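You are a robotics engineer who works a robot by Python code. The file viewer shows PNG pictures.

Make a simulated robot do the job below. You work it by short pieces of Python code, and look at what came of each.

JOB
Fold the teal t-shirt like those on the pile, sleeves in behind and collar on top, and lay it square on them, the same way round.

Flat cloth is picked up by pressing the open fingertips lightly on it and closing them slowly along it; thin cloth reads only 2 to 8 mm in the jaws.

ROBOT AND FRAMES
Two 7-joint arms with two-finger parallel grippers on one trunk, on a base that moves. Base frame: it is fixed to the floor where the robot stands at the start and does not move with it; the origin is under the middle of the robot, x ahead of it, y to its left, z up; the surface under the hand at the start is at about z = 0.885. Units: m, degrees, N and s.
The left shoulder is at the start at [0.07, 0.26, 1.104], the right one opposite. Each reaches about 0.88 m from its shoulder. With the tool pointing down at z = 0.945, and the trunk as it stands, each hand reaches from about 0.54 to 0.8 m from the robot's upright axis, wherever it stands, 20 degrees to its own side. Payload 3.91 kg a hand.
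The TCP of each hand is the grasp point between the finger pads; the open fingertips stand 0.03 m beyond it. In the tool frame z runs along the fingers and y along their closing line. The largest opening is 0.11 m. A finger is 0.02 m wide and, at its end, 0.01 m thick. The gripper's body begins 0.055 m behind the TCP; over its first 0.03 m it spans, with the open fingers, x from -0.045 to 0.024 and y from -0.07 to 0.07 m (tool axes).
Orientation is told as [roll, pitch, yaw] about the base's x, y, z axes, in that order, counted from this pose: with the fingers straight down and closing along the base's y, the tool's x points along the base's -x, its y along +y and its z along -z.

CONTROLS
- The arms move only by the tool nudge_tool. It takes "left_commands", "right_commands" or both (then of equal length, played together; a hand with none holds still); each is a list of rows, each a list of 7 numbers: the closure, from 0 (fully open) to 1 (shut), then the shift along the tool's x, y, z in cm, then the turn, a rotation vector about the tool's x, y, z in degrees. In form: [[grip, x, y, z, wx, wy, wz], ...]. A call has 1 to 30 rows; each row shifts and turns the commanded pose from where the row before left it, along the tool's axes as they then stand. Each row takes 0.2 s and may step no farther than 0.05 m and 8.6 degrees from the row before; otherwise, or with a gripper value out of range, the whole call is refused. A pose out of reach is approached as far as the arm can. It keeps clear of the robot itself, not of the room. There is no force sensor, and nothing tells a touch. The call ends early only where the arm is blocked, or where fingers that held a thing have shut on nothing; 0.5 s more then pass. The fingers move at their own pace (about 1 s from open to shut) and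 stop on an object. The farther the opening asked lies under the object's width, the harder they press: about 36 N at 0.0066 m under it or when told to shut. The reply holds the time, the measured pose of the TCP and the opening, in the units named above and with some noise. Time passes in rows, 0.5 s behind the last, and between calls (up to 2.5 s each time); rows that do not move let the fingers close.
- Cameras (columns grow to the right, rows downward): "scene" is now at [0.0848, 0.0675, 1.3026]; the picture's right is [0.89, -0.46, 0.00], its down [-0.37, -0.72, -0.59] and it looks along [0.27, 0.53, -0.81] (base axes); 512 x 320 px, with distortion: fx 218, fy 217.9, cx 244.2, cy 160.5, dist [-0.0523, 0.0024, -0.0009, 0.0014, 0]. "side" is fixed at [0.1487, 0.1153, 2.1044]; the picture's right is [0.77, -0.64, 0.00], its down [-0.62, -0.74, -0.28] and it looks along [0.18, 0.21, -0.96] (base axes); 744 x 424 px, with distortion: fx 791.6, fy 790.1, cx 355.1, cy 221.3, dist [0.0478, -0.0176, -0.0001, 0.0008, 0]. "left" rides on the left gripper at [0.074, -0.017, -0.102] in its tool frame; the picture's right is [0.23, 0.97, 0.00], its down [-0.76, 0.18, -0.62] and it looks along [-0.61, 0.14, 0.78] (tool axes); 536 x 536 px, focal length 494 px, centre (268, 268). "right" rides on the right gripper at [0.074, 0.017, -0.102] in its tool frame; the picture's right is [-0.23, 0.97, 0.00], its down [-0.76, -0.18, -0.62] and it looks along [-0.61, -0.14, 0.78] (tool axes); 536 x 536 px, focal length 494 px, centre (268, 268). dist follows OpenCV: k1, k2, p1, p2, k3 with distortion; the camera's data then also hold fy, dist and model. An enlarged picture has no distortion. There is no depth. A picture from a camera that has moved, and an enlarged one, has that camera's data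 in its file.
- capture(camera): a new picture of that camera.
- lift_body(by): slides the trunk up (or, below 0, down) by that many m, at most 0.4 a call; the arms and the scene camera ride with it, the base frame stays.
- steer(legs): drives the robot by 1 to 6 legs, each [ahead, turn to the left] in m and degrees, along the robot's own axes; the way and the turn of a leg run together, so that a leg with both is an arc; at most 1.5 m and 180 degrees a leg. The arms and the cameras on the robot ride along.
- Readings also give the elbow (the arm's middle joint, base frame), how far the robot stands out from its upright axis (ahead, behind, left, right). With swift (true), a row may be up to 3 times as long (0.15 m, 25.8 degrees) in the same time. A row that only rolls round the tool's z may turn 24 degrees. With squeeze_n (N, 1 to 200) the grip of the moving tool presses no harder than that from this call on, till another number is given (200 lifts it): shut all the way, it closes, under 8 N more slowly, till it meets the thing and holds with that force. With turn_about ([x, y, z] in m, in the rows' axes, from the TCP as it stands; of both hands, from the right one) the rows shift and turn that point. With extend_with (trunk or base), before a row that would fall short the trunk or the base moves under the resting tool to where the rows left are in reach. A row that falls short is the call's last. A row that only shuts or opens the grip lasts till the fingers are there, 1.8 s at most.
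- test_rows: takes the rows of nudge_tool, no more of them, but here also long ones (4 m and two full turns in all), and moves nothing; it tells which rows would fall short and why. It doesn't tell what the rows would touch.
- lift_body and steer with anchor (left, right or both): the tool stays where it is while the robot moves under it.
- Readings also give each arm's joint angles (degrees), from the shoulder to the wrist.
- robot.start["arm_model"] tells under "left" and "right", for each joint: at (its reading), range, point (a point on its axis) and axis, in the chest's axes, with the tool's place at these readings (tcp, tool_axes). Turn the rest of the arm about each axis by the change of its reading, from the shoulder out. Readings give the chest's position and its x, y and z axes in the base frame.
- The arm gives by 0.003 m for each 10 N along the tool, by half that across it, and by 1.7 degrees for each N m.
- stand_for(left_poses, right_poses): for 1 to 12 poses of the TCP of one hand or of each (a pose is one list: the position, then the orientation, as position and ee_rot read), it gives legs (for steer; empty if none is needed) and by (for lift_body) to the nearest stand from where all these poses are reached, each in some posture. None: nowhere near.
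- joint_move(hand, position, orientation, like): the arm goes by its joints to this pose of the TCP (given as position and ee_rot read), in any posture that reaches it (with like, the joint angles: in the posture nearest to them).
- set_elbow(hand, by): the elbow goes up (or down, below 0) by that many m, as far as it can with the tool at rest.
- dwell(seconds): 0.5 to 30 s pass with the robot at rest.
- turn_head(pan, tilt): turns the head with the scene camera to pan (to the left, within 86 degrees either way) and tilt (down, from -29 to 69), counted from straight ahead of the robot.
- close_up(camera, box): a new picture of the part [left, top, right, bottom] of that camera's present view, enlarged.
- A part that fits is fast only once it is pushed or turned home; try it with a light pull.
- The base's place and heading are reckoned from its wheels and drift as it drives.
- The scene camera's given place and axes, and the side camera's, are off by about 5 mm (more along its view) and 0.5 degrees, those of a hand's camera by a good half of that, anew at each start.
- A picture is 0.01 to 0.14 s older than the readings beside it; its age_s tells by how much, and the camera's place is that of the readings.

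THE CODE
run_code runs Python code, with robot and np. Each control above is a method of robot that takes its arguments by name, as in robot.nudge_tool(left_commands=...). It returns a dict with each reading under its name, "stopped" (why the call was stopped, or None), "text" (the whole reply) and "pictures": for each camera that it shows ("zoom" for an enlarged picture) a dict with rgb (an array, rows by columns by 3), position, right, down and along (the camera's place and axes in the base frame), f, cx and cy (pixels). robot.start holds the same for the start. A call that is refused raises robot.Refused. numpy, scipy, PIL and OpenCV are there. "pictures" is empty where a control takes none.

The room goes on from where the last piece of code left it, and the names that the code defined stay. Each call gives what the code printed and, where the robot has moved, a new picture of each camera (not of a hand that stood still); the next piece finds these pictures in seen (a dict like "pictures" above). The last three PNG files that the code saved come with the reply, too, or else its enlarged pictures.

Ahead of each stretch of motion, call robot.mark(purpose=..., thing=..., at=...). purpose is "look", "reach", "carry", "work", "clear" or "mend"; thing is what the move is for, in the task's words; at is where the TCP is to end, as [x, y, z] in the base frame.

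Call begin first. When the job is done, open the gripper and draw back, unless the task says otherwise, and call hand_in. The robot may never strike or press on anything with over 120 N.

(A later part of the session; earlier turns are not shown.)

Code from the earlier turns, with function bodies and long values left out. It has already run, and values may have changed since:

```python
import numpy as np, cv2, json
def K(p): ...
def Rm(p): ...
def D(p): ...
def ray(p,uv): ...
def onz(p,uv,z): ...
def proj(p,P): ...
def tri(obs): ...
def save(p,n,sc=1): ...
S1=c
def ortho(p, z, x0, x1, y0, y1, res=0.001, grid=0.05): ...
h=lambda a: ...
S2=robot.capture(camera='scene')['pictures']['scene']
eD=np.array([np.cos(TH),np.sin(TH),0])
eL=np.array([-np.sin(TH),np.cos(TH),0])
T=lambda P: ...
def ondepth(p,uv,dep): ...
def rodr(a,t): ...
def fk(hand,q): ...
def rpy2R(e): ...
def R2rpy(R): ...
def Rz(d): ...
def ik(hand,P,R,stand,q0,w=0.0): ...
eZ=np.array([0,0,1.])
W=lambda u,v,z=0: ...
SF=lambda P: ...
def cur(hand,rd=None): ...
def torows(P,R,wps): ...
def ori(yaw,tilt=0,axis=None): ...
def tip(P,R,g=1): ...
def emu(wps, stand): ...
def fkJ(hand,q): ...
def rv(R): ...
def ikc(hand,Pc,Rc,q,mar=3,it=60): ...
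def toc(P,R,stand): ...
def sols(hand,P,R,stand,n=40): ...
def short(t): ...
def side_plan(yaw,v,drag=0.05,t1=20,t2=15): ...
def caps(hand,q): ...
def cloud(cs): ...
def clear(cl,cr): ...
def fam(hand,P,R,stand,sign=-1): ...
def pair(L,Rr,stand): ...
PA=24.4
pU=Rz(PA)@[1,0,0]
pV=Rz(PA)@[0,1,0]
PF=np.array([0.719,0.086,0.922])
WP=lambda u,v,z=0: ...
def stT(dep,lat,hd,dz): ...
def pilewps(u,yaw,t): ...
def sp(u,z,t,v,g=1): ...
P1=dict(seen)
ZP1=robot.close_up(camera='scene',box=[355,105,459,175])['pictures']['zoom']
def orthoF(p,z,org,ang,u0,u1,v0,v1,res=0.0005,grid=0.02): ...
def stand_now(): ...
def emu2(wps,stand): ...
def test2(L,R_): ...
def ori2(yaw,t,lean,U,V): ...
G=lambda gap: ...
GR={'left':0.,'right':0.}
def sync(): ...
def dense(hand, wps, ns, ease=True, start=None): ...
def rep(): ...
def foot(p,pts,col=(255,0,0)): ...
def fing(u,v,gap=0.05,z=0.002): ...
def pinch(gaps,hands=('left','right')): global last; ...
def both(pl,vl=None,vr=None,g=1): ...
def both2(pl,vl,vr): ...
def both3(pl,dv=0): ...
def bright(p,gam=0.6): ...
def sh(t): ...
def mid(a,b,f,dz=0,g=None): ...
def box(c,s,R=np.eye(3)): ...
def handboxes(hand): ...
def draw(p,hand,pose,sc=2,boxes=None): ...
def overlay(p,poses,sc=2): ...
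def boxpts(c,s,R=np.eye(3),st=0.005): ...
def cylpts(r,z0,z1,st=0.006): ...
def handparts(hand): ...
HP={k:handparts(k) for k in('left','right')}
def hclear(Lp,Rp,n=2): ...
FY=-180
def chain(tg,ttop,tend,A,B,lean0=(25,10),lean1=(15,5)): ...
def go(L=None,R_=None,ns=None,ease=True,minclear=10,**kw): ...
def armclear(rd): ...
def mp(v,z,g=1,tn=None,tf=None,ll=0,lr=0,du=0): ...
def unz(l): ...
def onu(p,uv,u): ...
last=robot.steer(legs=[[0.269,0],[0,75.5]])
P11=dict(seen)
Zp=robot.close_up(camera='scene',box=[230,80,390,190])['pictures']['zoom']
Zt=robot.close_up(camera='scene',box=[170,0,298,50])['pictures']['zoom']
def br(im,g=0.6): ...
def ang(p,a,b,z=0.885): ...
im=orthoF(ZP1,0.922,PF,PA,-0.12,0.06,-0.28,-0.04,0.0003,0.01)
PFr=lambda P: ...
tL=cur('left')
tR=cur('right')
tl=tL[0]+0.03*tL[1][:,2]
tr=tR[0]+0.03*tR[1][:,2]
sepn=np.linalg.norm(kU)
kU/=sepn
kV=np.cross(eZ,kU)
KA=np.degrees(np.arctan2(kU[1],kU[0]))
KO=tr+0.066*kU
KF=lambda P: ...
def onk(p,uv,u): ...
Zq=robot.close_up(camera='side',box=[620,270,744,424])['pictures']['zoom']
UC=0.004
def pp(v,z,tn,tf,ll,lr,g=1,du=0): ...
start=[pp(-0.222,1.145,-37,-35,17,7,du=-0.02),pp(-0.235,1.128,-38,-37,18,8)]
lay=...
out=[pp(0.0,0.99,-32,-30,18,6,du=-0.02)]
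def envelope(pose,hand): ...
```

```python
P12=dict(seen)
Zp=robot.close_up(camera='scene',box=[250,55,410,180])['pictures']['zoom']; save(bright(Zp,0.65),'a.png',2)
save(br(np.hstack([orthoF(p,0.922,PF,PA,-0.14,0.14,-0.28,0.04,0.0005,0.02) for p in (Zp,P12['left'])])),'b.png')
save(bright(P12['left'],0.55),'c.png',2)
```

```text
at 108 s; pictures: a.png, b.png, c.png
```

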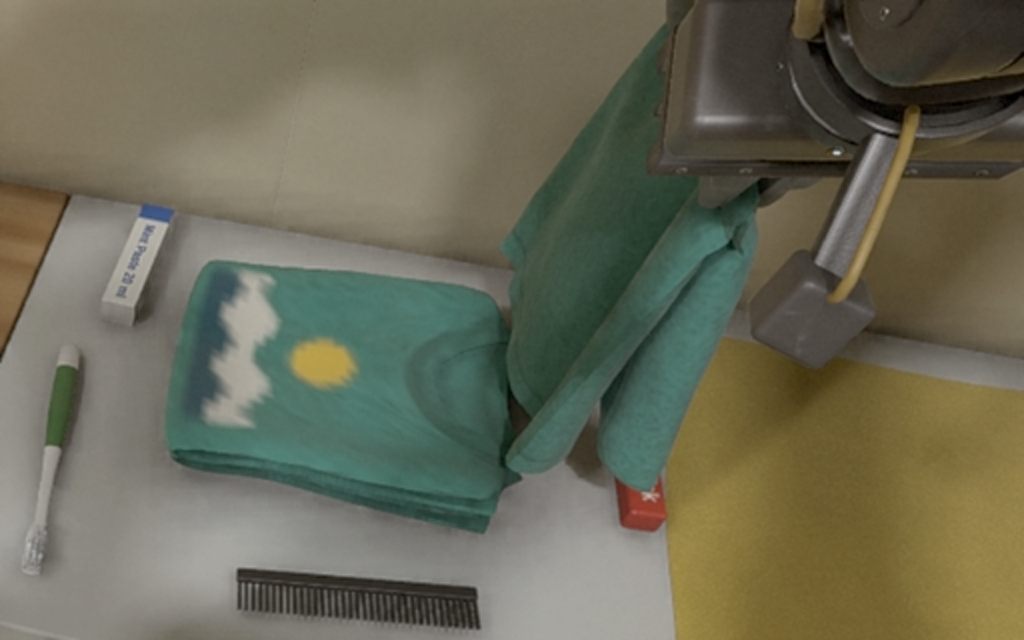

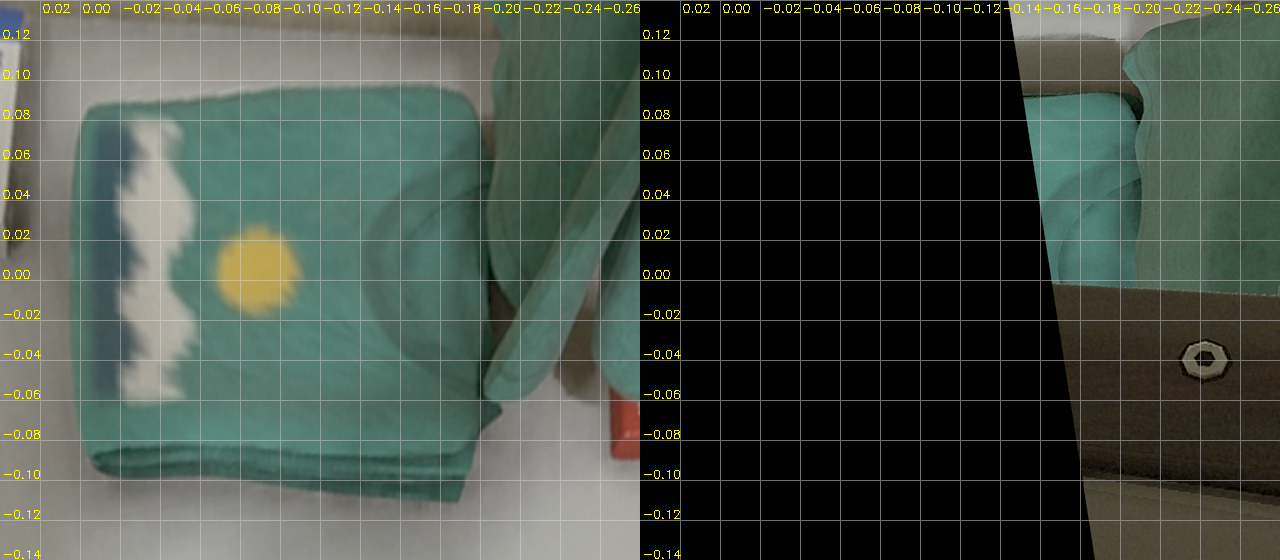

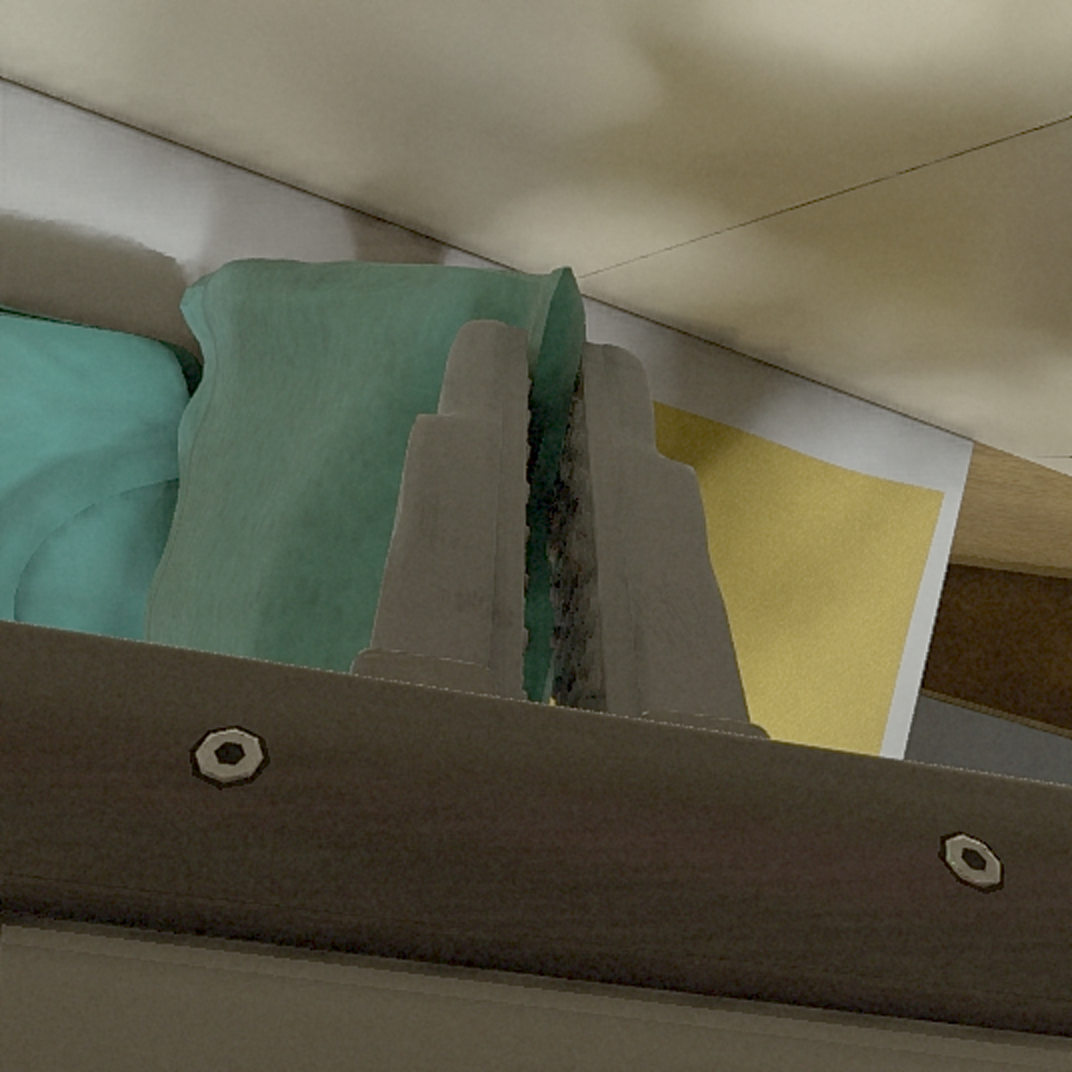

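```python
lay1=[pp(-0.229,1.104,-37,-36,18,8,du=-0.006),pp(-0.185,1.082,-36,-35,18,8,du=-0.005),pp(-0.12,1.035,-34,-33,18,8,du=-0.003)]
lay2=[pp(-0.055,0.974,-33,-31,18,8,du=-0.001),pp(-0.019,0.946,-32,-30,18,8)]
print(sh(test2(*unz(lay1+lay2+out))))
go(*unz(lay1),[3,5,7]); print(armclear(last))
Zp=robot.close_up(camera='scene',box=[240,55,400,180])['pictures']['zoom']; save(bright(Zp,0.65),'a.png',2)
```

```text
OK
hand clearance mm [23, 23, 23, 24, 24, 25, 25, 26, 26, 27, 27, 28, 28, 28, 28] (23, 'wrist', 'back')
left rows 15 max step 1.7 cm 0.4 deg
right rows 15 max step 1.7 cm 0.4 deg
t 111.8 stopped None chest z 1.2226
left tip [ 0.213 -0.558  0.15 ] err mm [ 0.4 -0.4  0.1] rot err [0.1 0.2 0.1] gap 0.0065 [109.2, -2.0, -115.6, 73.4, -48.3, -4.6, -3.0] elbow [ 0.504 -0.031  1.334]
right tip [ 0.072 -0.554  0.15 ] err mm [ 0.3 -0.2  0.1] rot err [ 0.   0.3 -0.1] gap 0.0065 [126.7, -5.2, -125.6, 110.5, -60.4, -7.3, -163.0] elbow [ 0.467 -0.452  1.432]
[(28, 'right', 'back', 'w'), (33, 'right', 'wrist', 'w'), (38, 'left', 'w', 'w')]
at 113 s; pictures: scene, right, left, side, a.png
```

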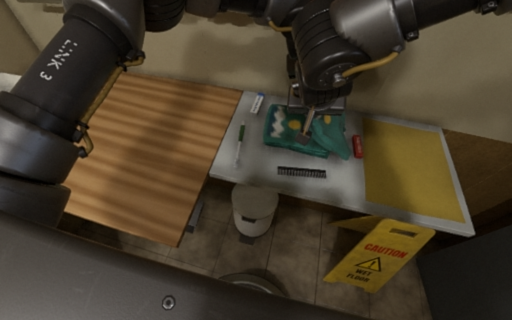

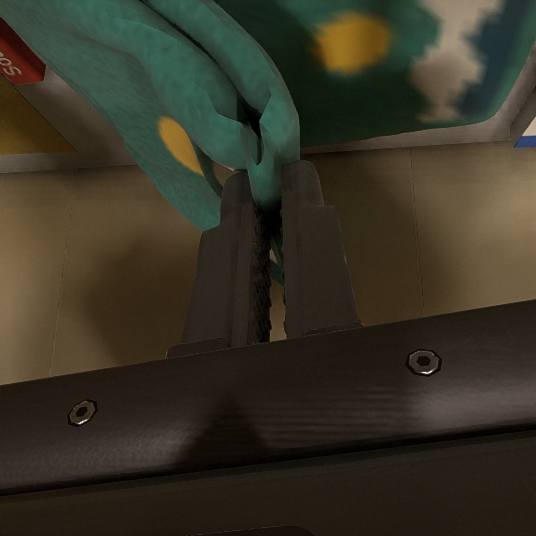

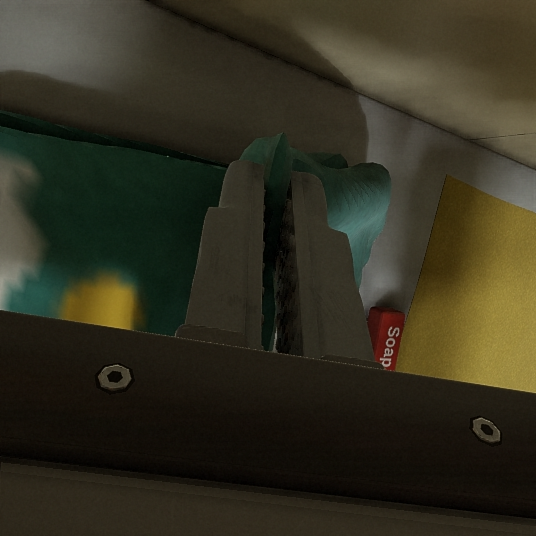

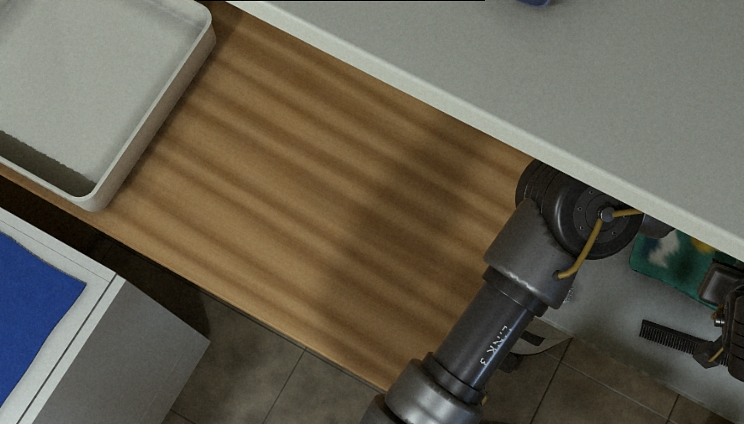

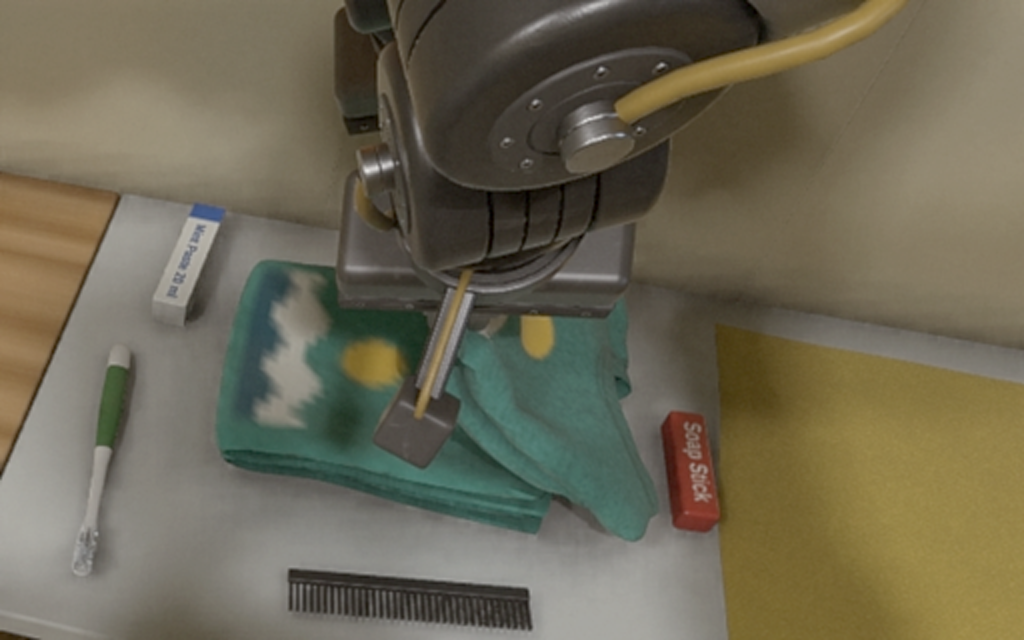

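```python
go(*unz(lay2),[7,6]); print(armclear(last))
P13=dict(seen)
Zp=robot.close_up(camera='scene',box=[230,70,390,185])['pictures']['zoom']; save(bright(Zp,0.65),'a.png',2)
save(np.hstack([bright(P13['left'],0.55),bright(P13['right'],0.55)]),'b.png')
```

```text
hand clearance mm [29, 29, 30, 30, 31, 32, 33, 33, 33, 33, 34, 34, 34] (29, 'wrist', 'back')
left rows 13 max step 1.7 cm 0.4 deg
right rows 13 max step 1.7 cm 0.2 deg
t 115.6 stopped None chest z 1.2215
left tip [ 0.219 -0.457  0.061] err mm [ 0.6 -0.5  0.2] rot err [-0.1  0.1  0.1] gap 0.0065 [102.6, 11.0, -121.4, 81.7, -38.9, -8.7, -10.6] elbow [0.51  0.056 1.288]
right tip [ 0.077 -0.453  0.061] err mm [-0.3 -0.3  0.2] rot err [0.1 0.  0.1] gap 0.0065 [110.9, -18.8, -122.7, 90.3, -66.5, -9.1, -165.3] elbow [ 0.486 -0.364  1.331]
[(36, 'right', 'back', 'w'), (41, 'right', 'wrist', 'w'), (46, 'left', 'wrist', 'w')]
at 116 s; pictures: scene, right, left, side, a.png, b.png
```

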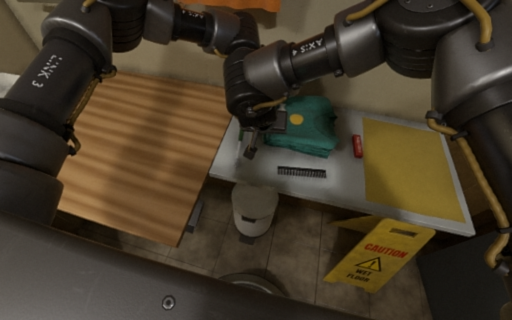

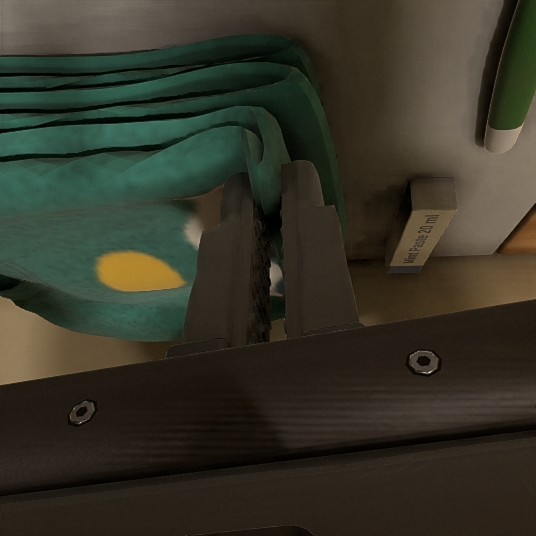

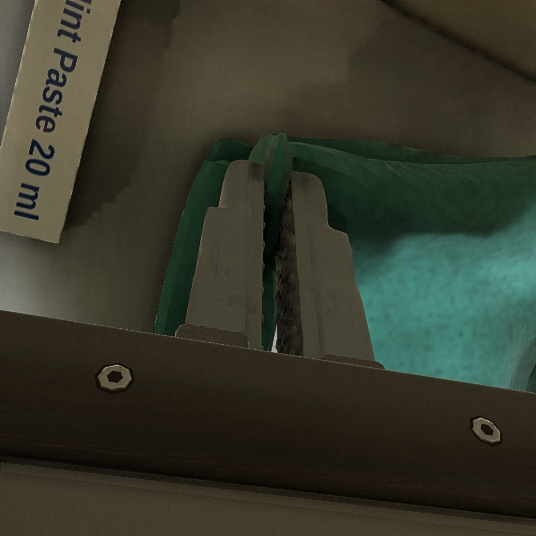

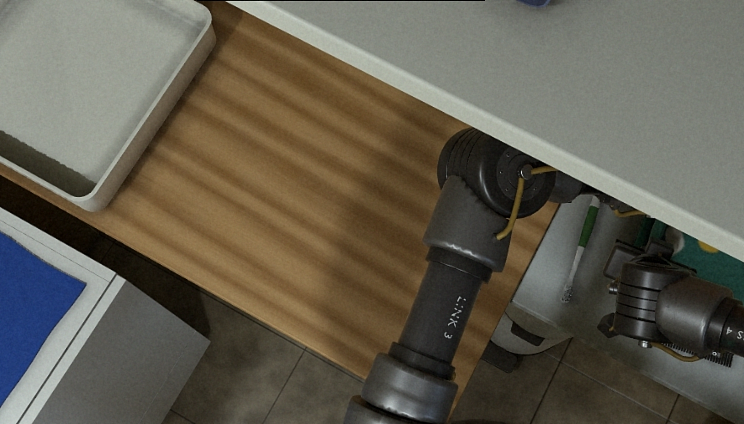

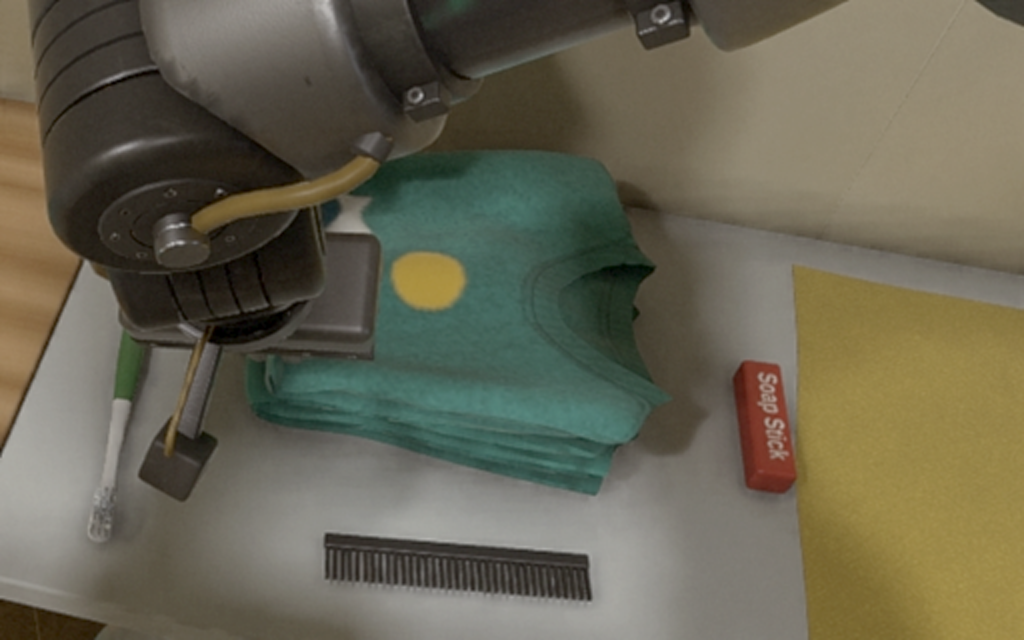

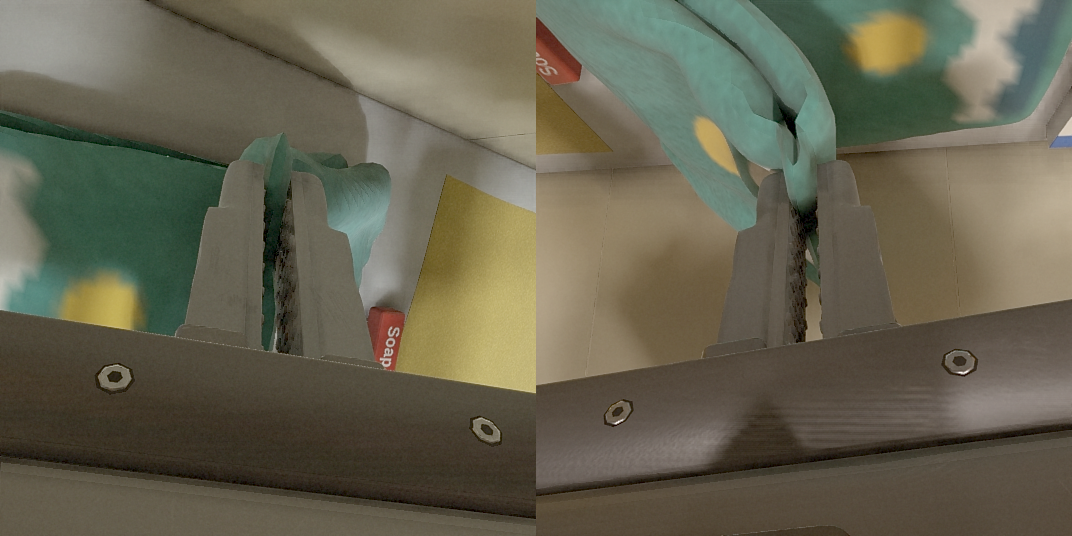

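```python
P13=dict(seen)
X,e=tri([(Zp,h((428,281))),(P13['right'],(140,270))]); print('sun',PFr(X),e)
save(np.hstack([bright(P13['left'],0.5),bright(P13['right'],0.55)]),'a.png',1.5)
save(br(np.hstack([orthoF(P13['left'],0.925,PF,PA,-0.0,0.14,-0.12,0.04,0.0003,0.01),orthoF(P13['right'],0.925,PF,PA,-0.14,0.0,-0.12,0.04,0.0003,0.01)]),0.5),'b.png')
for zz in (0.93,0.945,0.96):
    print(zz,'collar near',PFr(onz(Zp,h((671,401)),zz)),'far',PFr(onz(Zp,h((656,268)),zz)),'far sh',PFr(onz(Zp,h((595,158)),zz)),'near sh',PFr(onz(Zp,h((628,442)),zz)))
Zr=robot.close_up(camera='right',box=[0,20,360,380])['pictures']['zoom']; save(bright(Zr,0.55),'c.png',2)
```

```text
sun [-0.002 -0.09   0.949] [array([0.4, 0.6]), array([1.4, 1. ])]
0.93 collar near [-0.045 -0.227  0.93 ] far [ 0.058 -0.222  0.93 ] far sh [ 0.152 -0.187  0.93 ] near sh [-0.079 -0.203  0.93 ]
0.945 collar near [-0.059 -0.221  0.945] far [ 0.041 -0.216  0.945] far sh [ 0.132 -0.182  0.945] near sh [-0.092 -0.198  0.945]
0.96 collar near [-0.073 -0.215  0.96 ] far [ 0.023 -0.21   0.96 ] far sh [ 0.112 -0.178  0.96 ] near sh [-0.105 -0.193  0.96 ]
at 116 s; pictures: a.png, b.png, c.png
```

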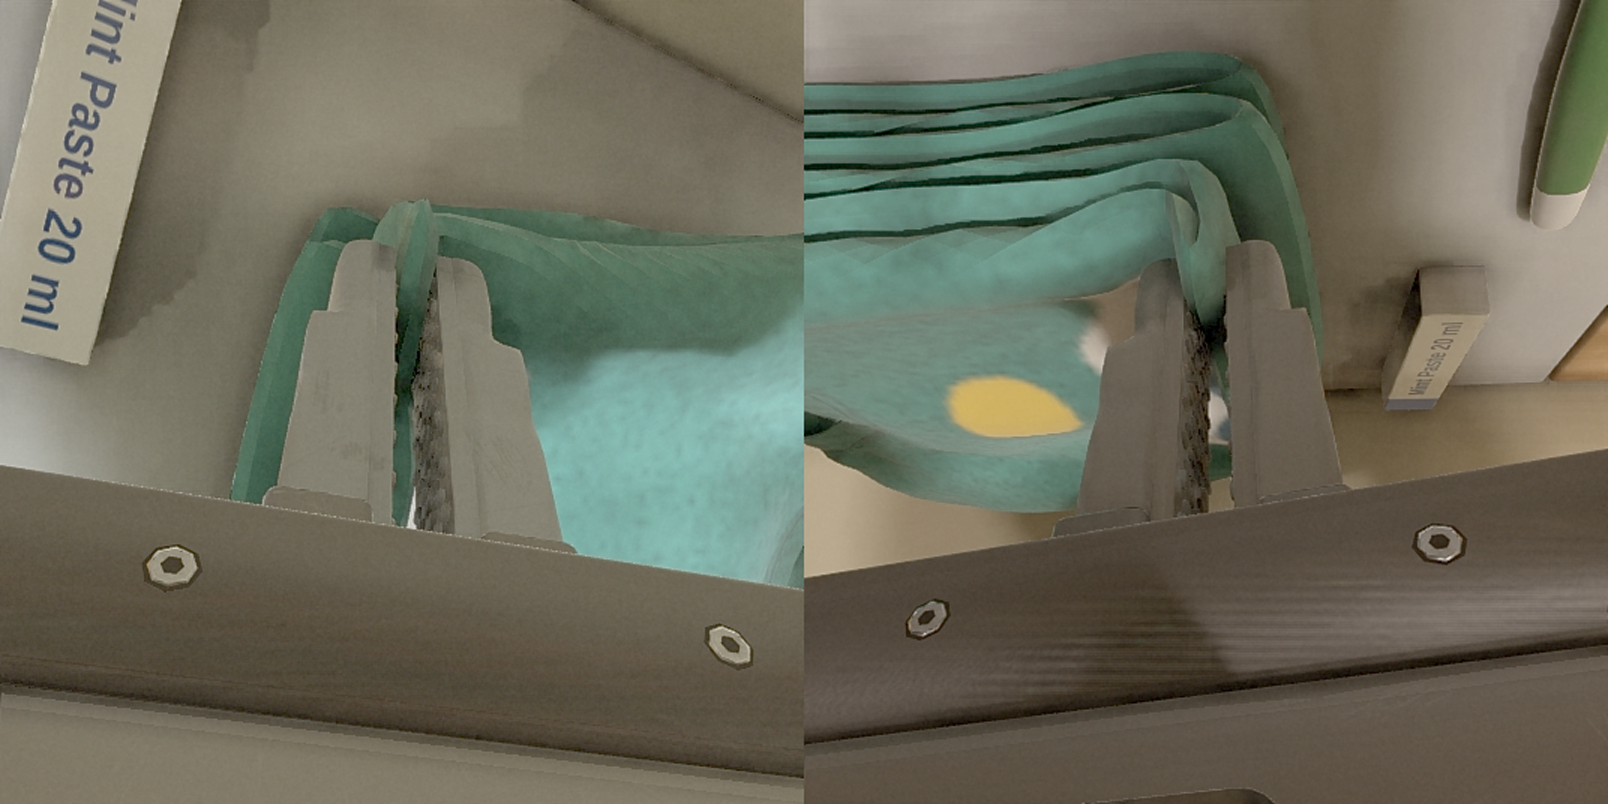

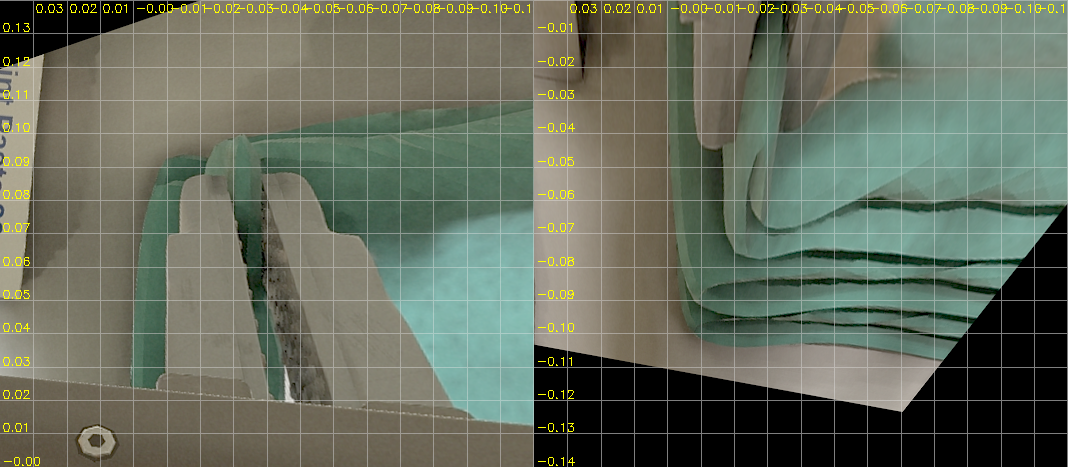

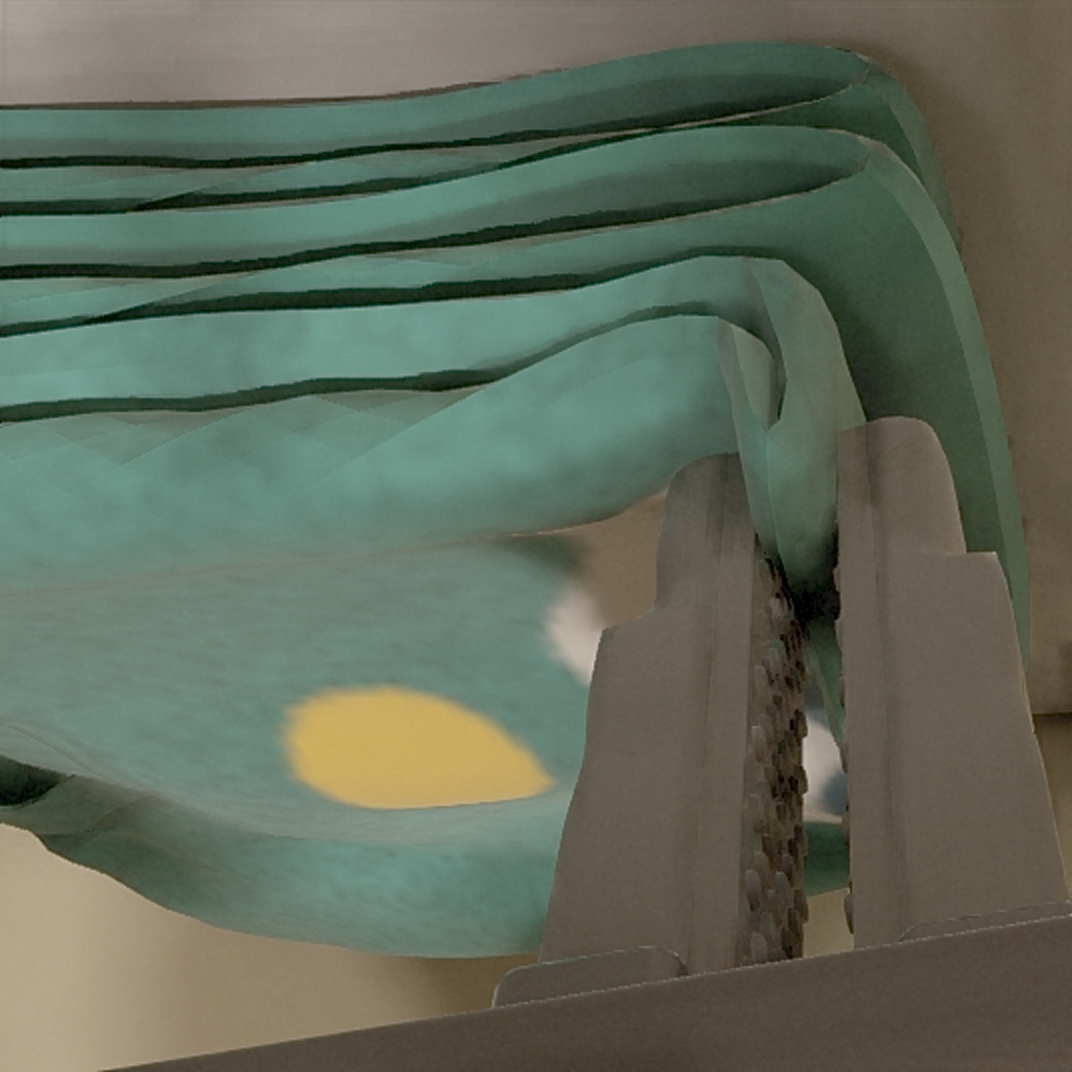

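```python
def onpu(p,uv,u):
    d=ray(p,uv);o=np.array(p['position']);return o+d*(u-(o-PF)@pU)/(d@pU)
for u in (0.06,0.075,0.09):
    print(u,'right cam',[PFr(onpu(Zr,h(uv),u)) for uv in((500,957),(300,940),(150,895))],'scene',[PFr(onpu(Zp,h(uv),u)) for uv in((430,152),(520,151),(595,158))])
print('left cam far edge',[PFr(onz(P13['left'],uv,0.955)) for uv in((400,163),(470,163),(535,157))])
for u in (-0.07,-0.08,-0.088):
    print(u,'near roll top',[PFr(onpu(Zr,h(uv),u)) for uv in((300,560),(0,595))],'layers',[PFr(onpu(Zr,h(uv),u))[2] for uv in((200,410),(200,312),(200,272),(200,200),(200,160),(200,103))])
Zl=robot.close_up(camera='left',box=[300,100,536,400])['pictures']['zoom']; save(bright(Zl,0.45),'a.png',2)
Zp2=robot.close_up(camera='scene',box=[280,90,350,165])['pictures']['zoom']; save(bright(Zp2,0.55),'b.png',3)
```

```text
0.06 right cam [array([ 0.06 , -0.101,  0.969]), array([ 0.06 , -0.142,  0.965]), array([ 0.06 , -0.175,  0.955])] scene [array([ 0.06 , -0.078,  0.988]), array([ 0.06 , -0.126,  0.996]), array([ 0.06 , -0.166,  0.998])]
0.075 right cam [array([ 0.075, -0.107,  0.966]), array([ 0.075, -0.15 ,  0.962]), array([ 0.075, -0.186,  0.951])] scene [array([ 0.075, -0.079,  0.976]), array([ 0.075, -0.128,  0.985]), array([ 0.075, -0.169,  0.987])]
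0.09 right cam [array([ 0.09 , -0.113,  0.963]), array([ 0.09 , -0.159,  0.959]), array([ 0.09 , -0.197,  0.948])] scene [array([ 0.09 , -0.081,  0.965]), array([ 0.09 , -0.131,  0.974]), array([ 0.09 , -0.173,  0.976])]
left cam far edge [array([ 0.096, -0.061,  0.955]), array([ 0.102, -0.091,  0.955]), array([ 0.111, -0.122,  0.955])]
-0.07 near roll top [array([-0.07 , -0.072,  0.951]), array([-0.07 , -0.107,  0.953])] layers [np.float64(0.932), np.float64(0.9192), np.float64(0.9138), np.float64(0.9037), np.float64(0.8979), np.float64(0.8894)]
-0.08 near roll top [array([-0.08 , -0.066,  0.956]), array([-0.08 , -0.098,  0.958])] layers [np.float64(0.9387), np.float64(0.9269), np.float64(0.9219), np.float64(0.9127), np.float64(0.9073), np.float64(0.8995)]
-0.088 near roll top [array([-0.088, -0.061,  0.961]), array([-0.088, -0.091,  0.962])] layers [np.float64(0.944), np.float64(0.9331), np.float64(0.9285), np.float64(0.9198), np.float64(0.9149), np.float64(0.9076)]
at 116 s; pictures: a.png, b.png
```

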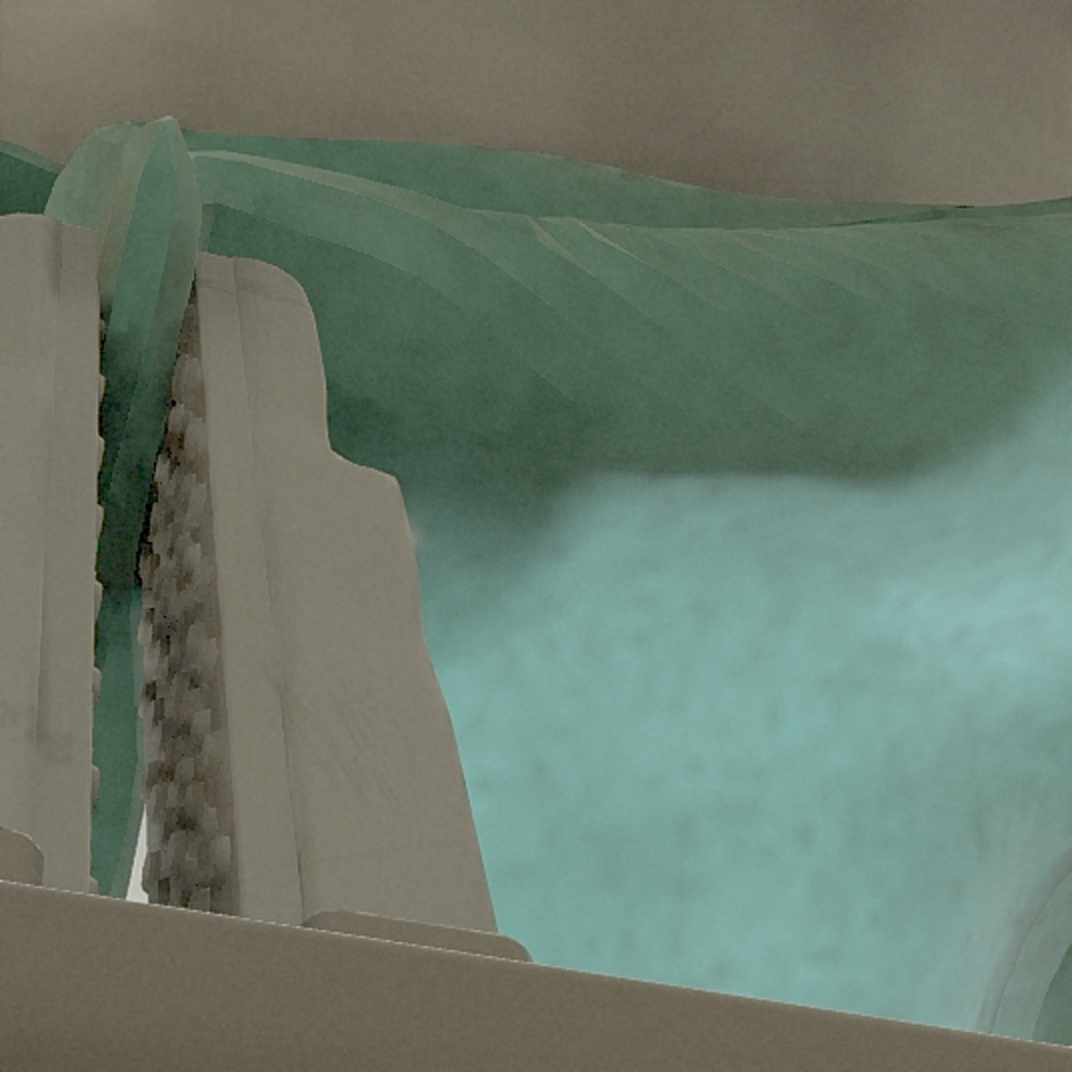

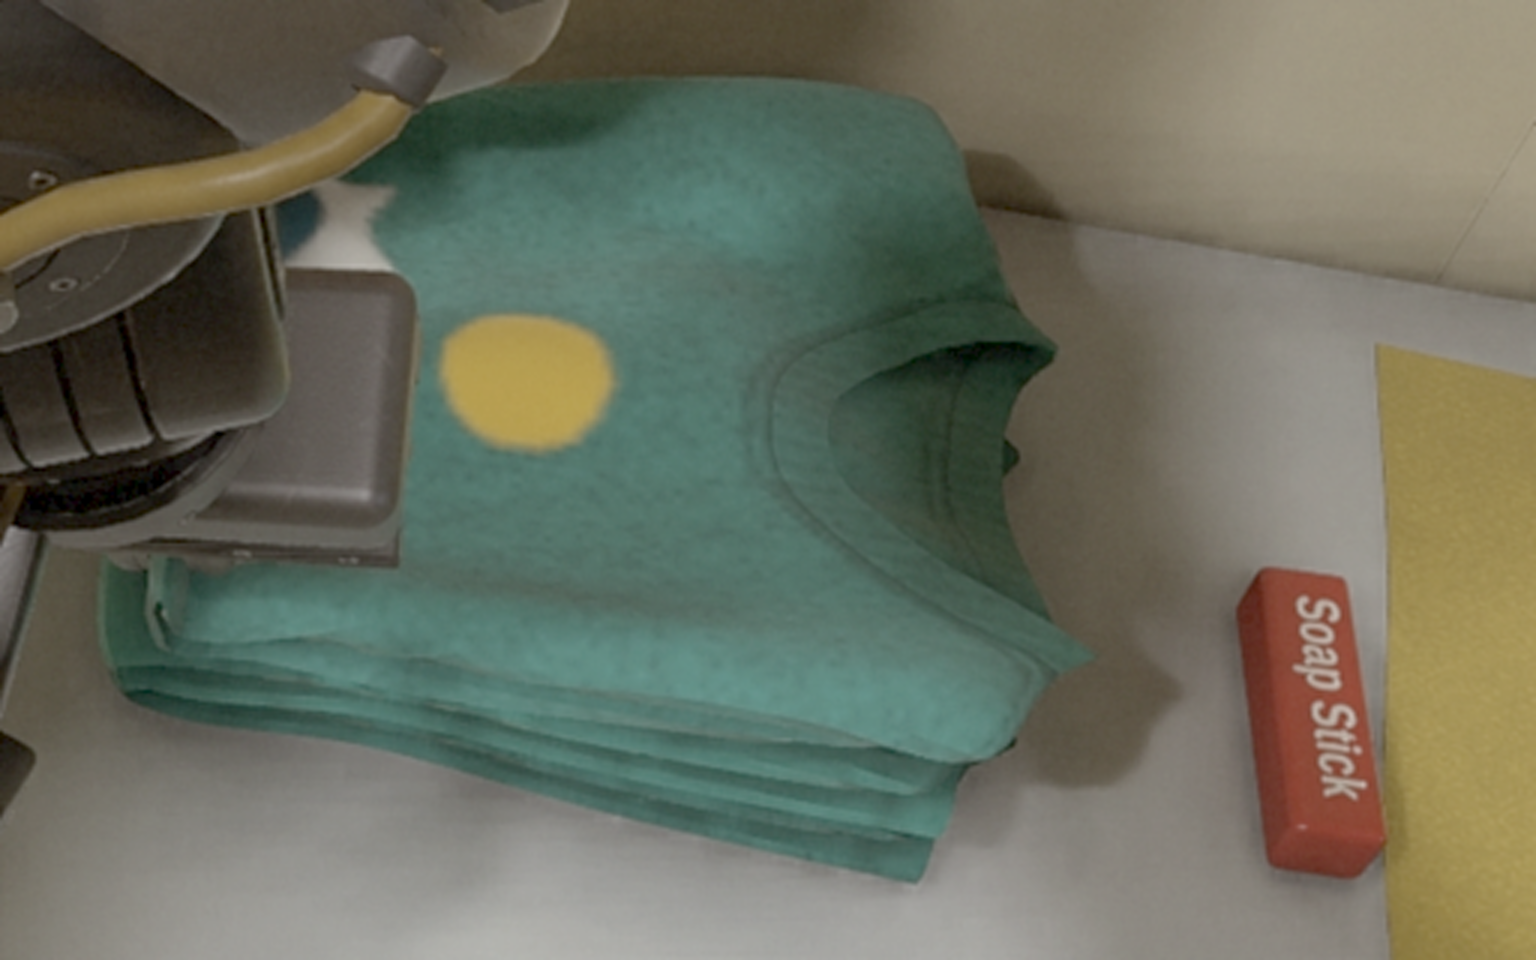

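```python
g2=G(0.022)
outp=[pp(-0.008,0.968,-32,-30,18,7,g2,du=-0.01),pp(0.002,1.02,-32,-30,16,4,G(0.03),du=-0.04)]
GR0=dict(GR); GR['left']=GR['right']=g2
ok=go(*unz(outp),[4,5],dry=True); GR.update(GR0)
if ok:
    robot.mark(purpose='clear',thing='the folded teal t-shirt',at=[float(v) for v in outp[-1][1][0]])
    last=robot.nudge_tool(left_commands=[[g2,0,0,0,0,0,0]],right_commands=[[g2,0,0,0,0,0,0]]); GR['left']=GR['right']=g2
    go(*unz(outp),[4,5]); print(armclear(last))
    Zp=robot.close_up(camera='scene',box=[240,80,370,175])['pictures']['zoom']; save(bright(Zp,0.65),'a.png',2)
```

```text
hand clearance mm [34, 34, 34, 34, 34, 34, 34, 34, 34] (34, 'wrist', 'back')
left rows 9 max step 1.6 cm 0.6 deg
right rows 9 max step 1.6 cm 0.8 deg
dry ok
hand clearance mm [34, 34, 34, 34, 34, 34, 34, 34, 34] (34, 'wrist', 'back')
left rows 9 max step 1.6 cm 0.6 deg
right rows 9 max step 1.6 cm 0.8 deg
t 123.3 stopped None chest z 1.2215
left tip [ 0.178 -0.435  0.136] err mm [-0.4 -0.9  0.9] rot err [ 0.2 -0.1 -0.1] gap 0.0292 [112.3, 15.7, -117.7, 95.1, -47.9, -8.6, -4.1] elbow [0.488 0.086 1.349]
right tip [ 0.039 -0.431  0.135] err mm [ 0.6 -0.5  0.2] rot err [0.  0.  0.2] gap 0.0286 [119.9, -16.9, -113.0, 98.8, -70.3, -4.4, -158.6] elbow [ 0.467 -0.374  1.388]
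[(36, 'right', 'back', 'w'), (41, 'right', 'wrist', 'w'), (46, 'left', 'wrist', 'w')]
at 123 s; pictures: scene, right, left, side, a.png
```

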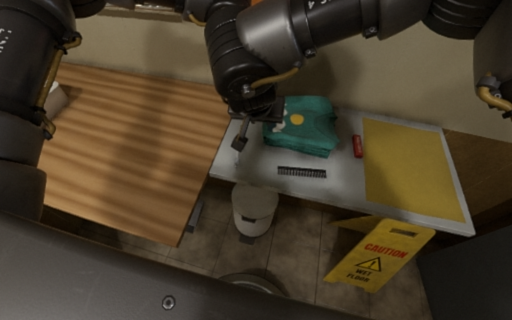

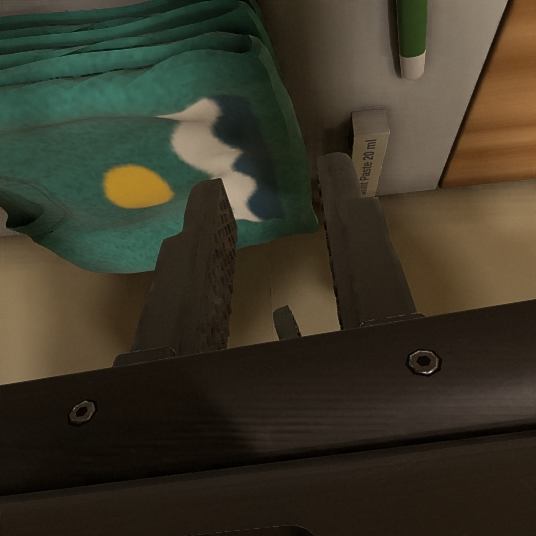

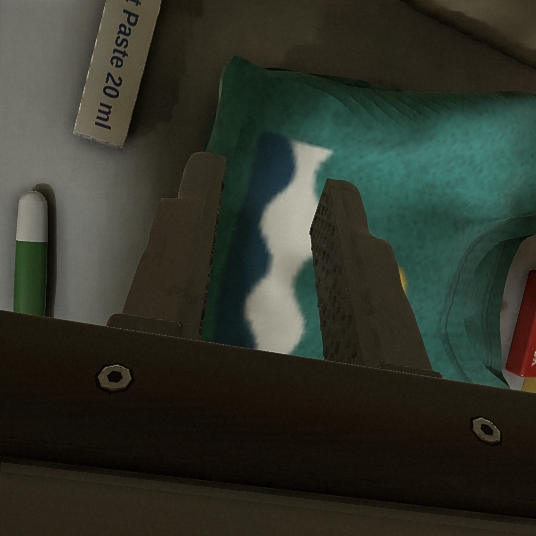

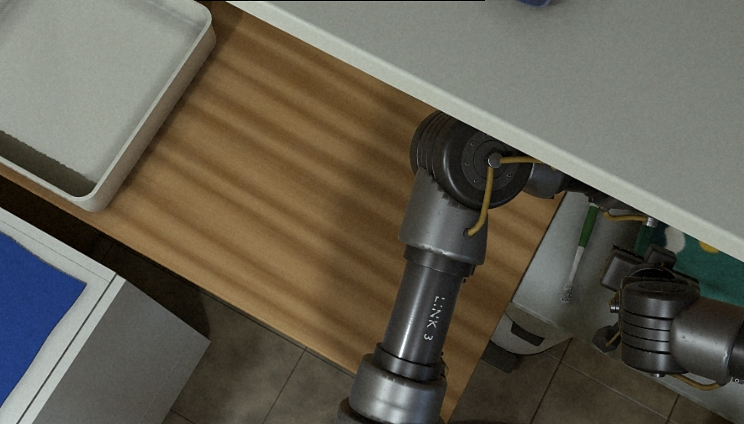

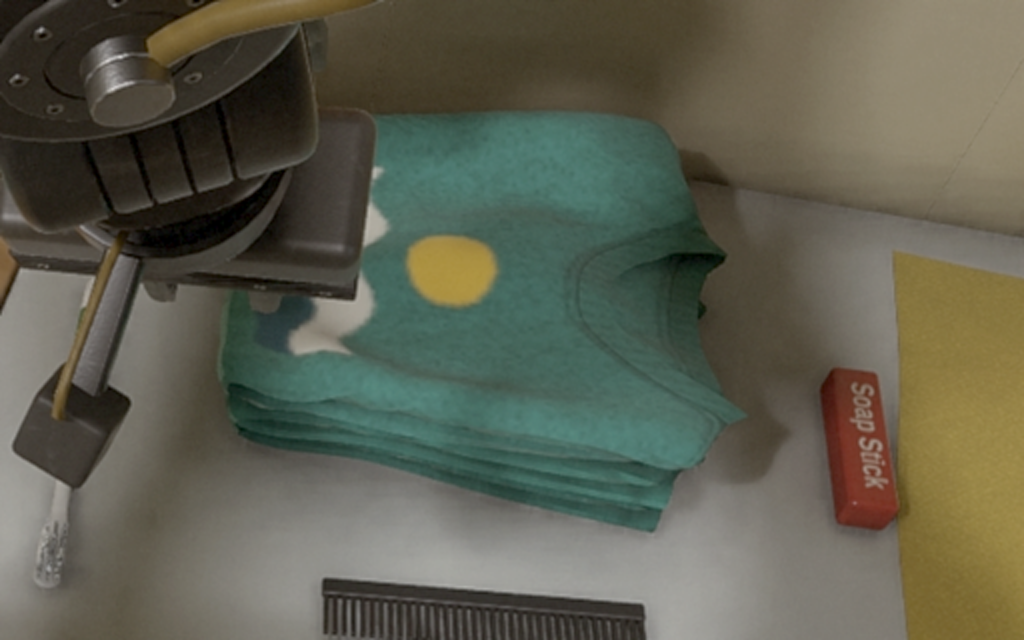

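```python
P14=dict(seen)
pile=[(-0.087,-0.008),(-0.086,-0.06),(-0.09,-0.195),(-0.052,-0.225),(0.0,-0.211),(0.05,-0.225),(0.093,-0.195),(0.095,-0.12),(0.087,-0.01),(0.05,-0.001),(-0.03,0.001)]
def oo(p,z):
    im=br(orthoF(p,z,PF,PA,-0.14,0.16,-0.27,0.04,0.0005,0.02),0.55)
    cv2.polylines(im,[np.array([((0.04-v)/0.0005,(0.16-u)/0.0005) for u,v in pile]).round().astype(np.int32)],True,(255,40,40),1); return im
save(np.hstack([oo(P14['left'],0.952),oo(Zp,0.95)]),'a.png')
Zl=robot.close_up(camera='left',box=[186,30,536,400])['pictures']['zoom']; save(bright(Zl,0.5),'b.png',2)
Zr=robot.close_up(camera='right',box=[0,0,340,300])['pictures']['zoom']; save(bright(Zr,0.55),'c.png',2)
print('sun',PFr(tri([(Zp,h((452,270))),(P14['right'],(138,186))])[0]))
print('far fold corner',PFr(tri([(P14['left'],(236,57)),(P14['right'],(318,230))])[0]))
print('print far corner',PFr(tri([(P14['left'],(262,131)),(P14['right'],(283,218))])[0]))
print('print near corner',PFr(tri([(Zp,h((352,354))),(P14['right'],(157,117))])[0]))
```

```text
sun [-0.003 -0.091  0.951]
far fold corner [0.091 0.001 0.953]
print far corner [ 0.064 -0.019  0.952]
print near corner [-0.071 -0.051  0.96 ]
at 123 s; pictures: a.png, b.png, c.png
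```

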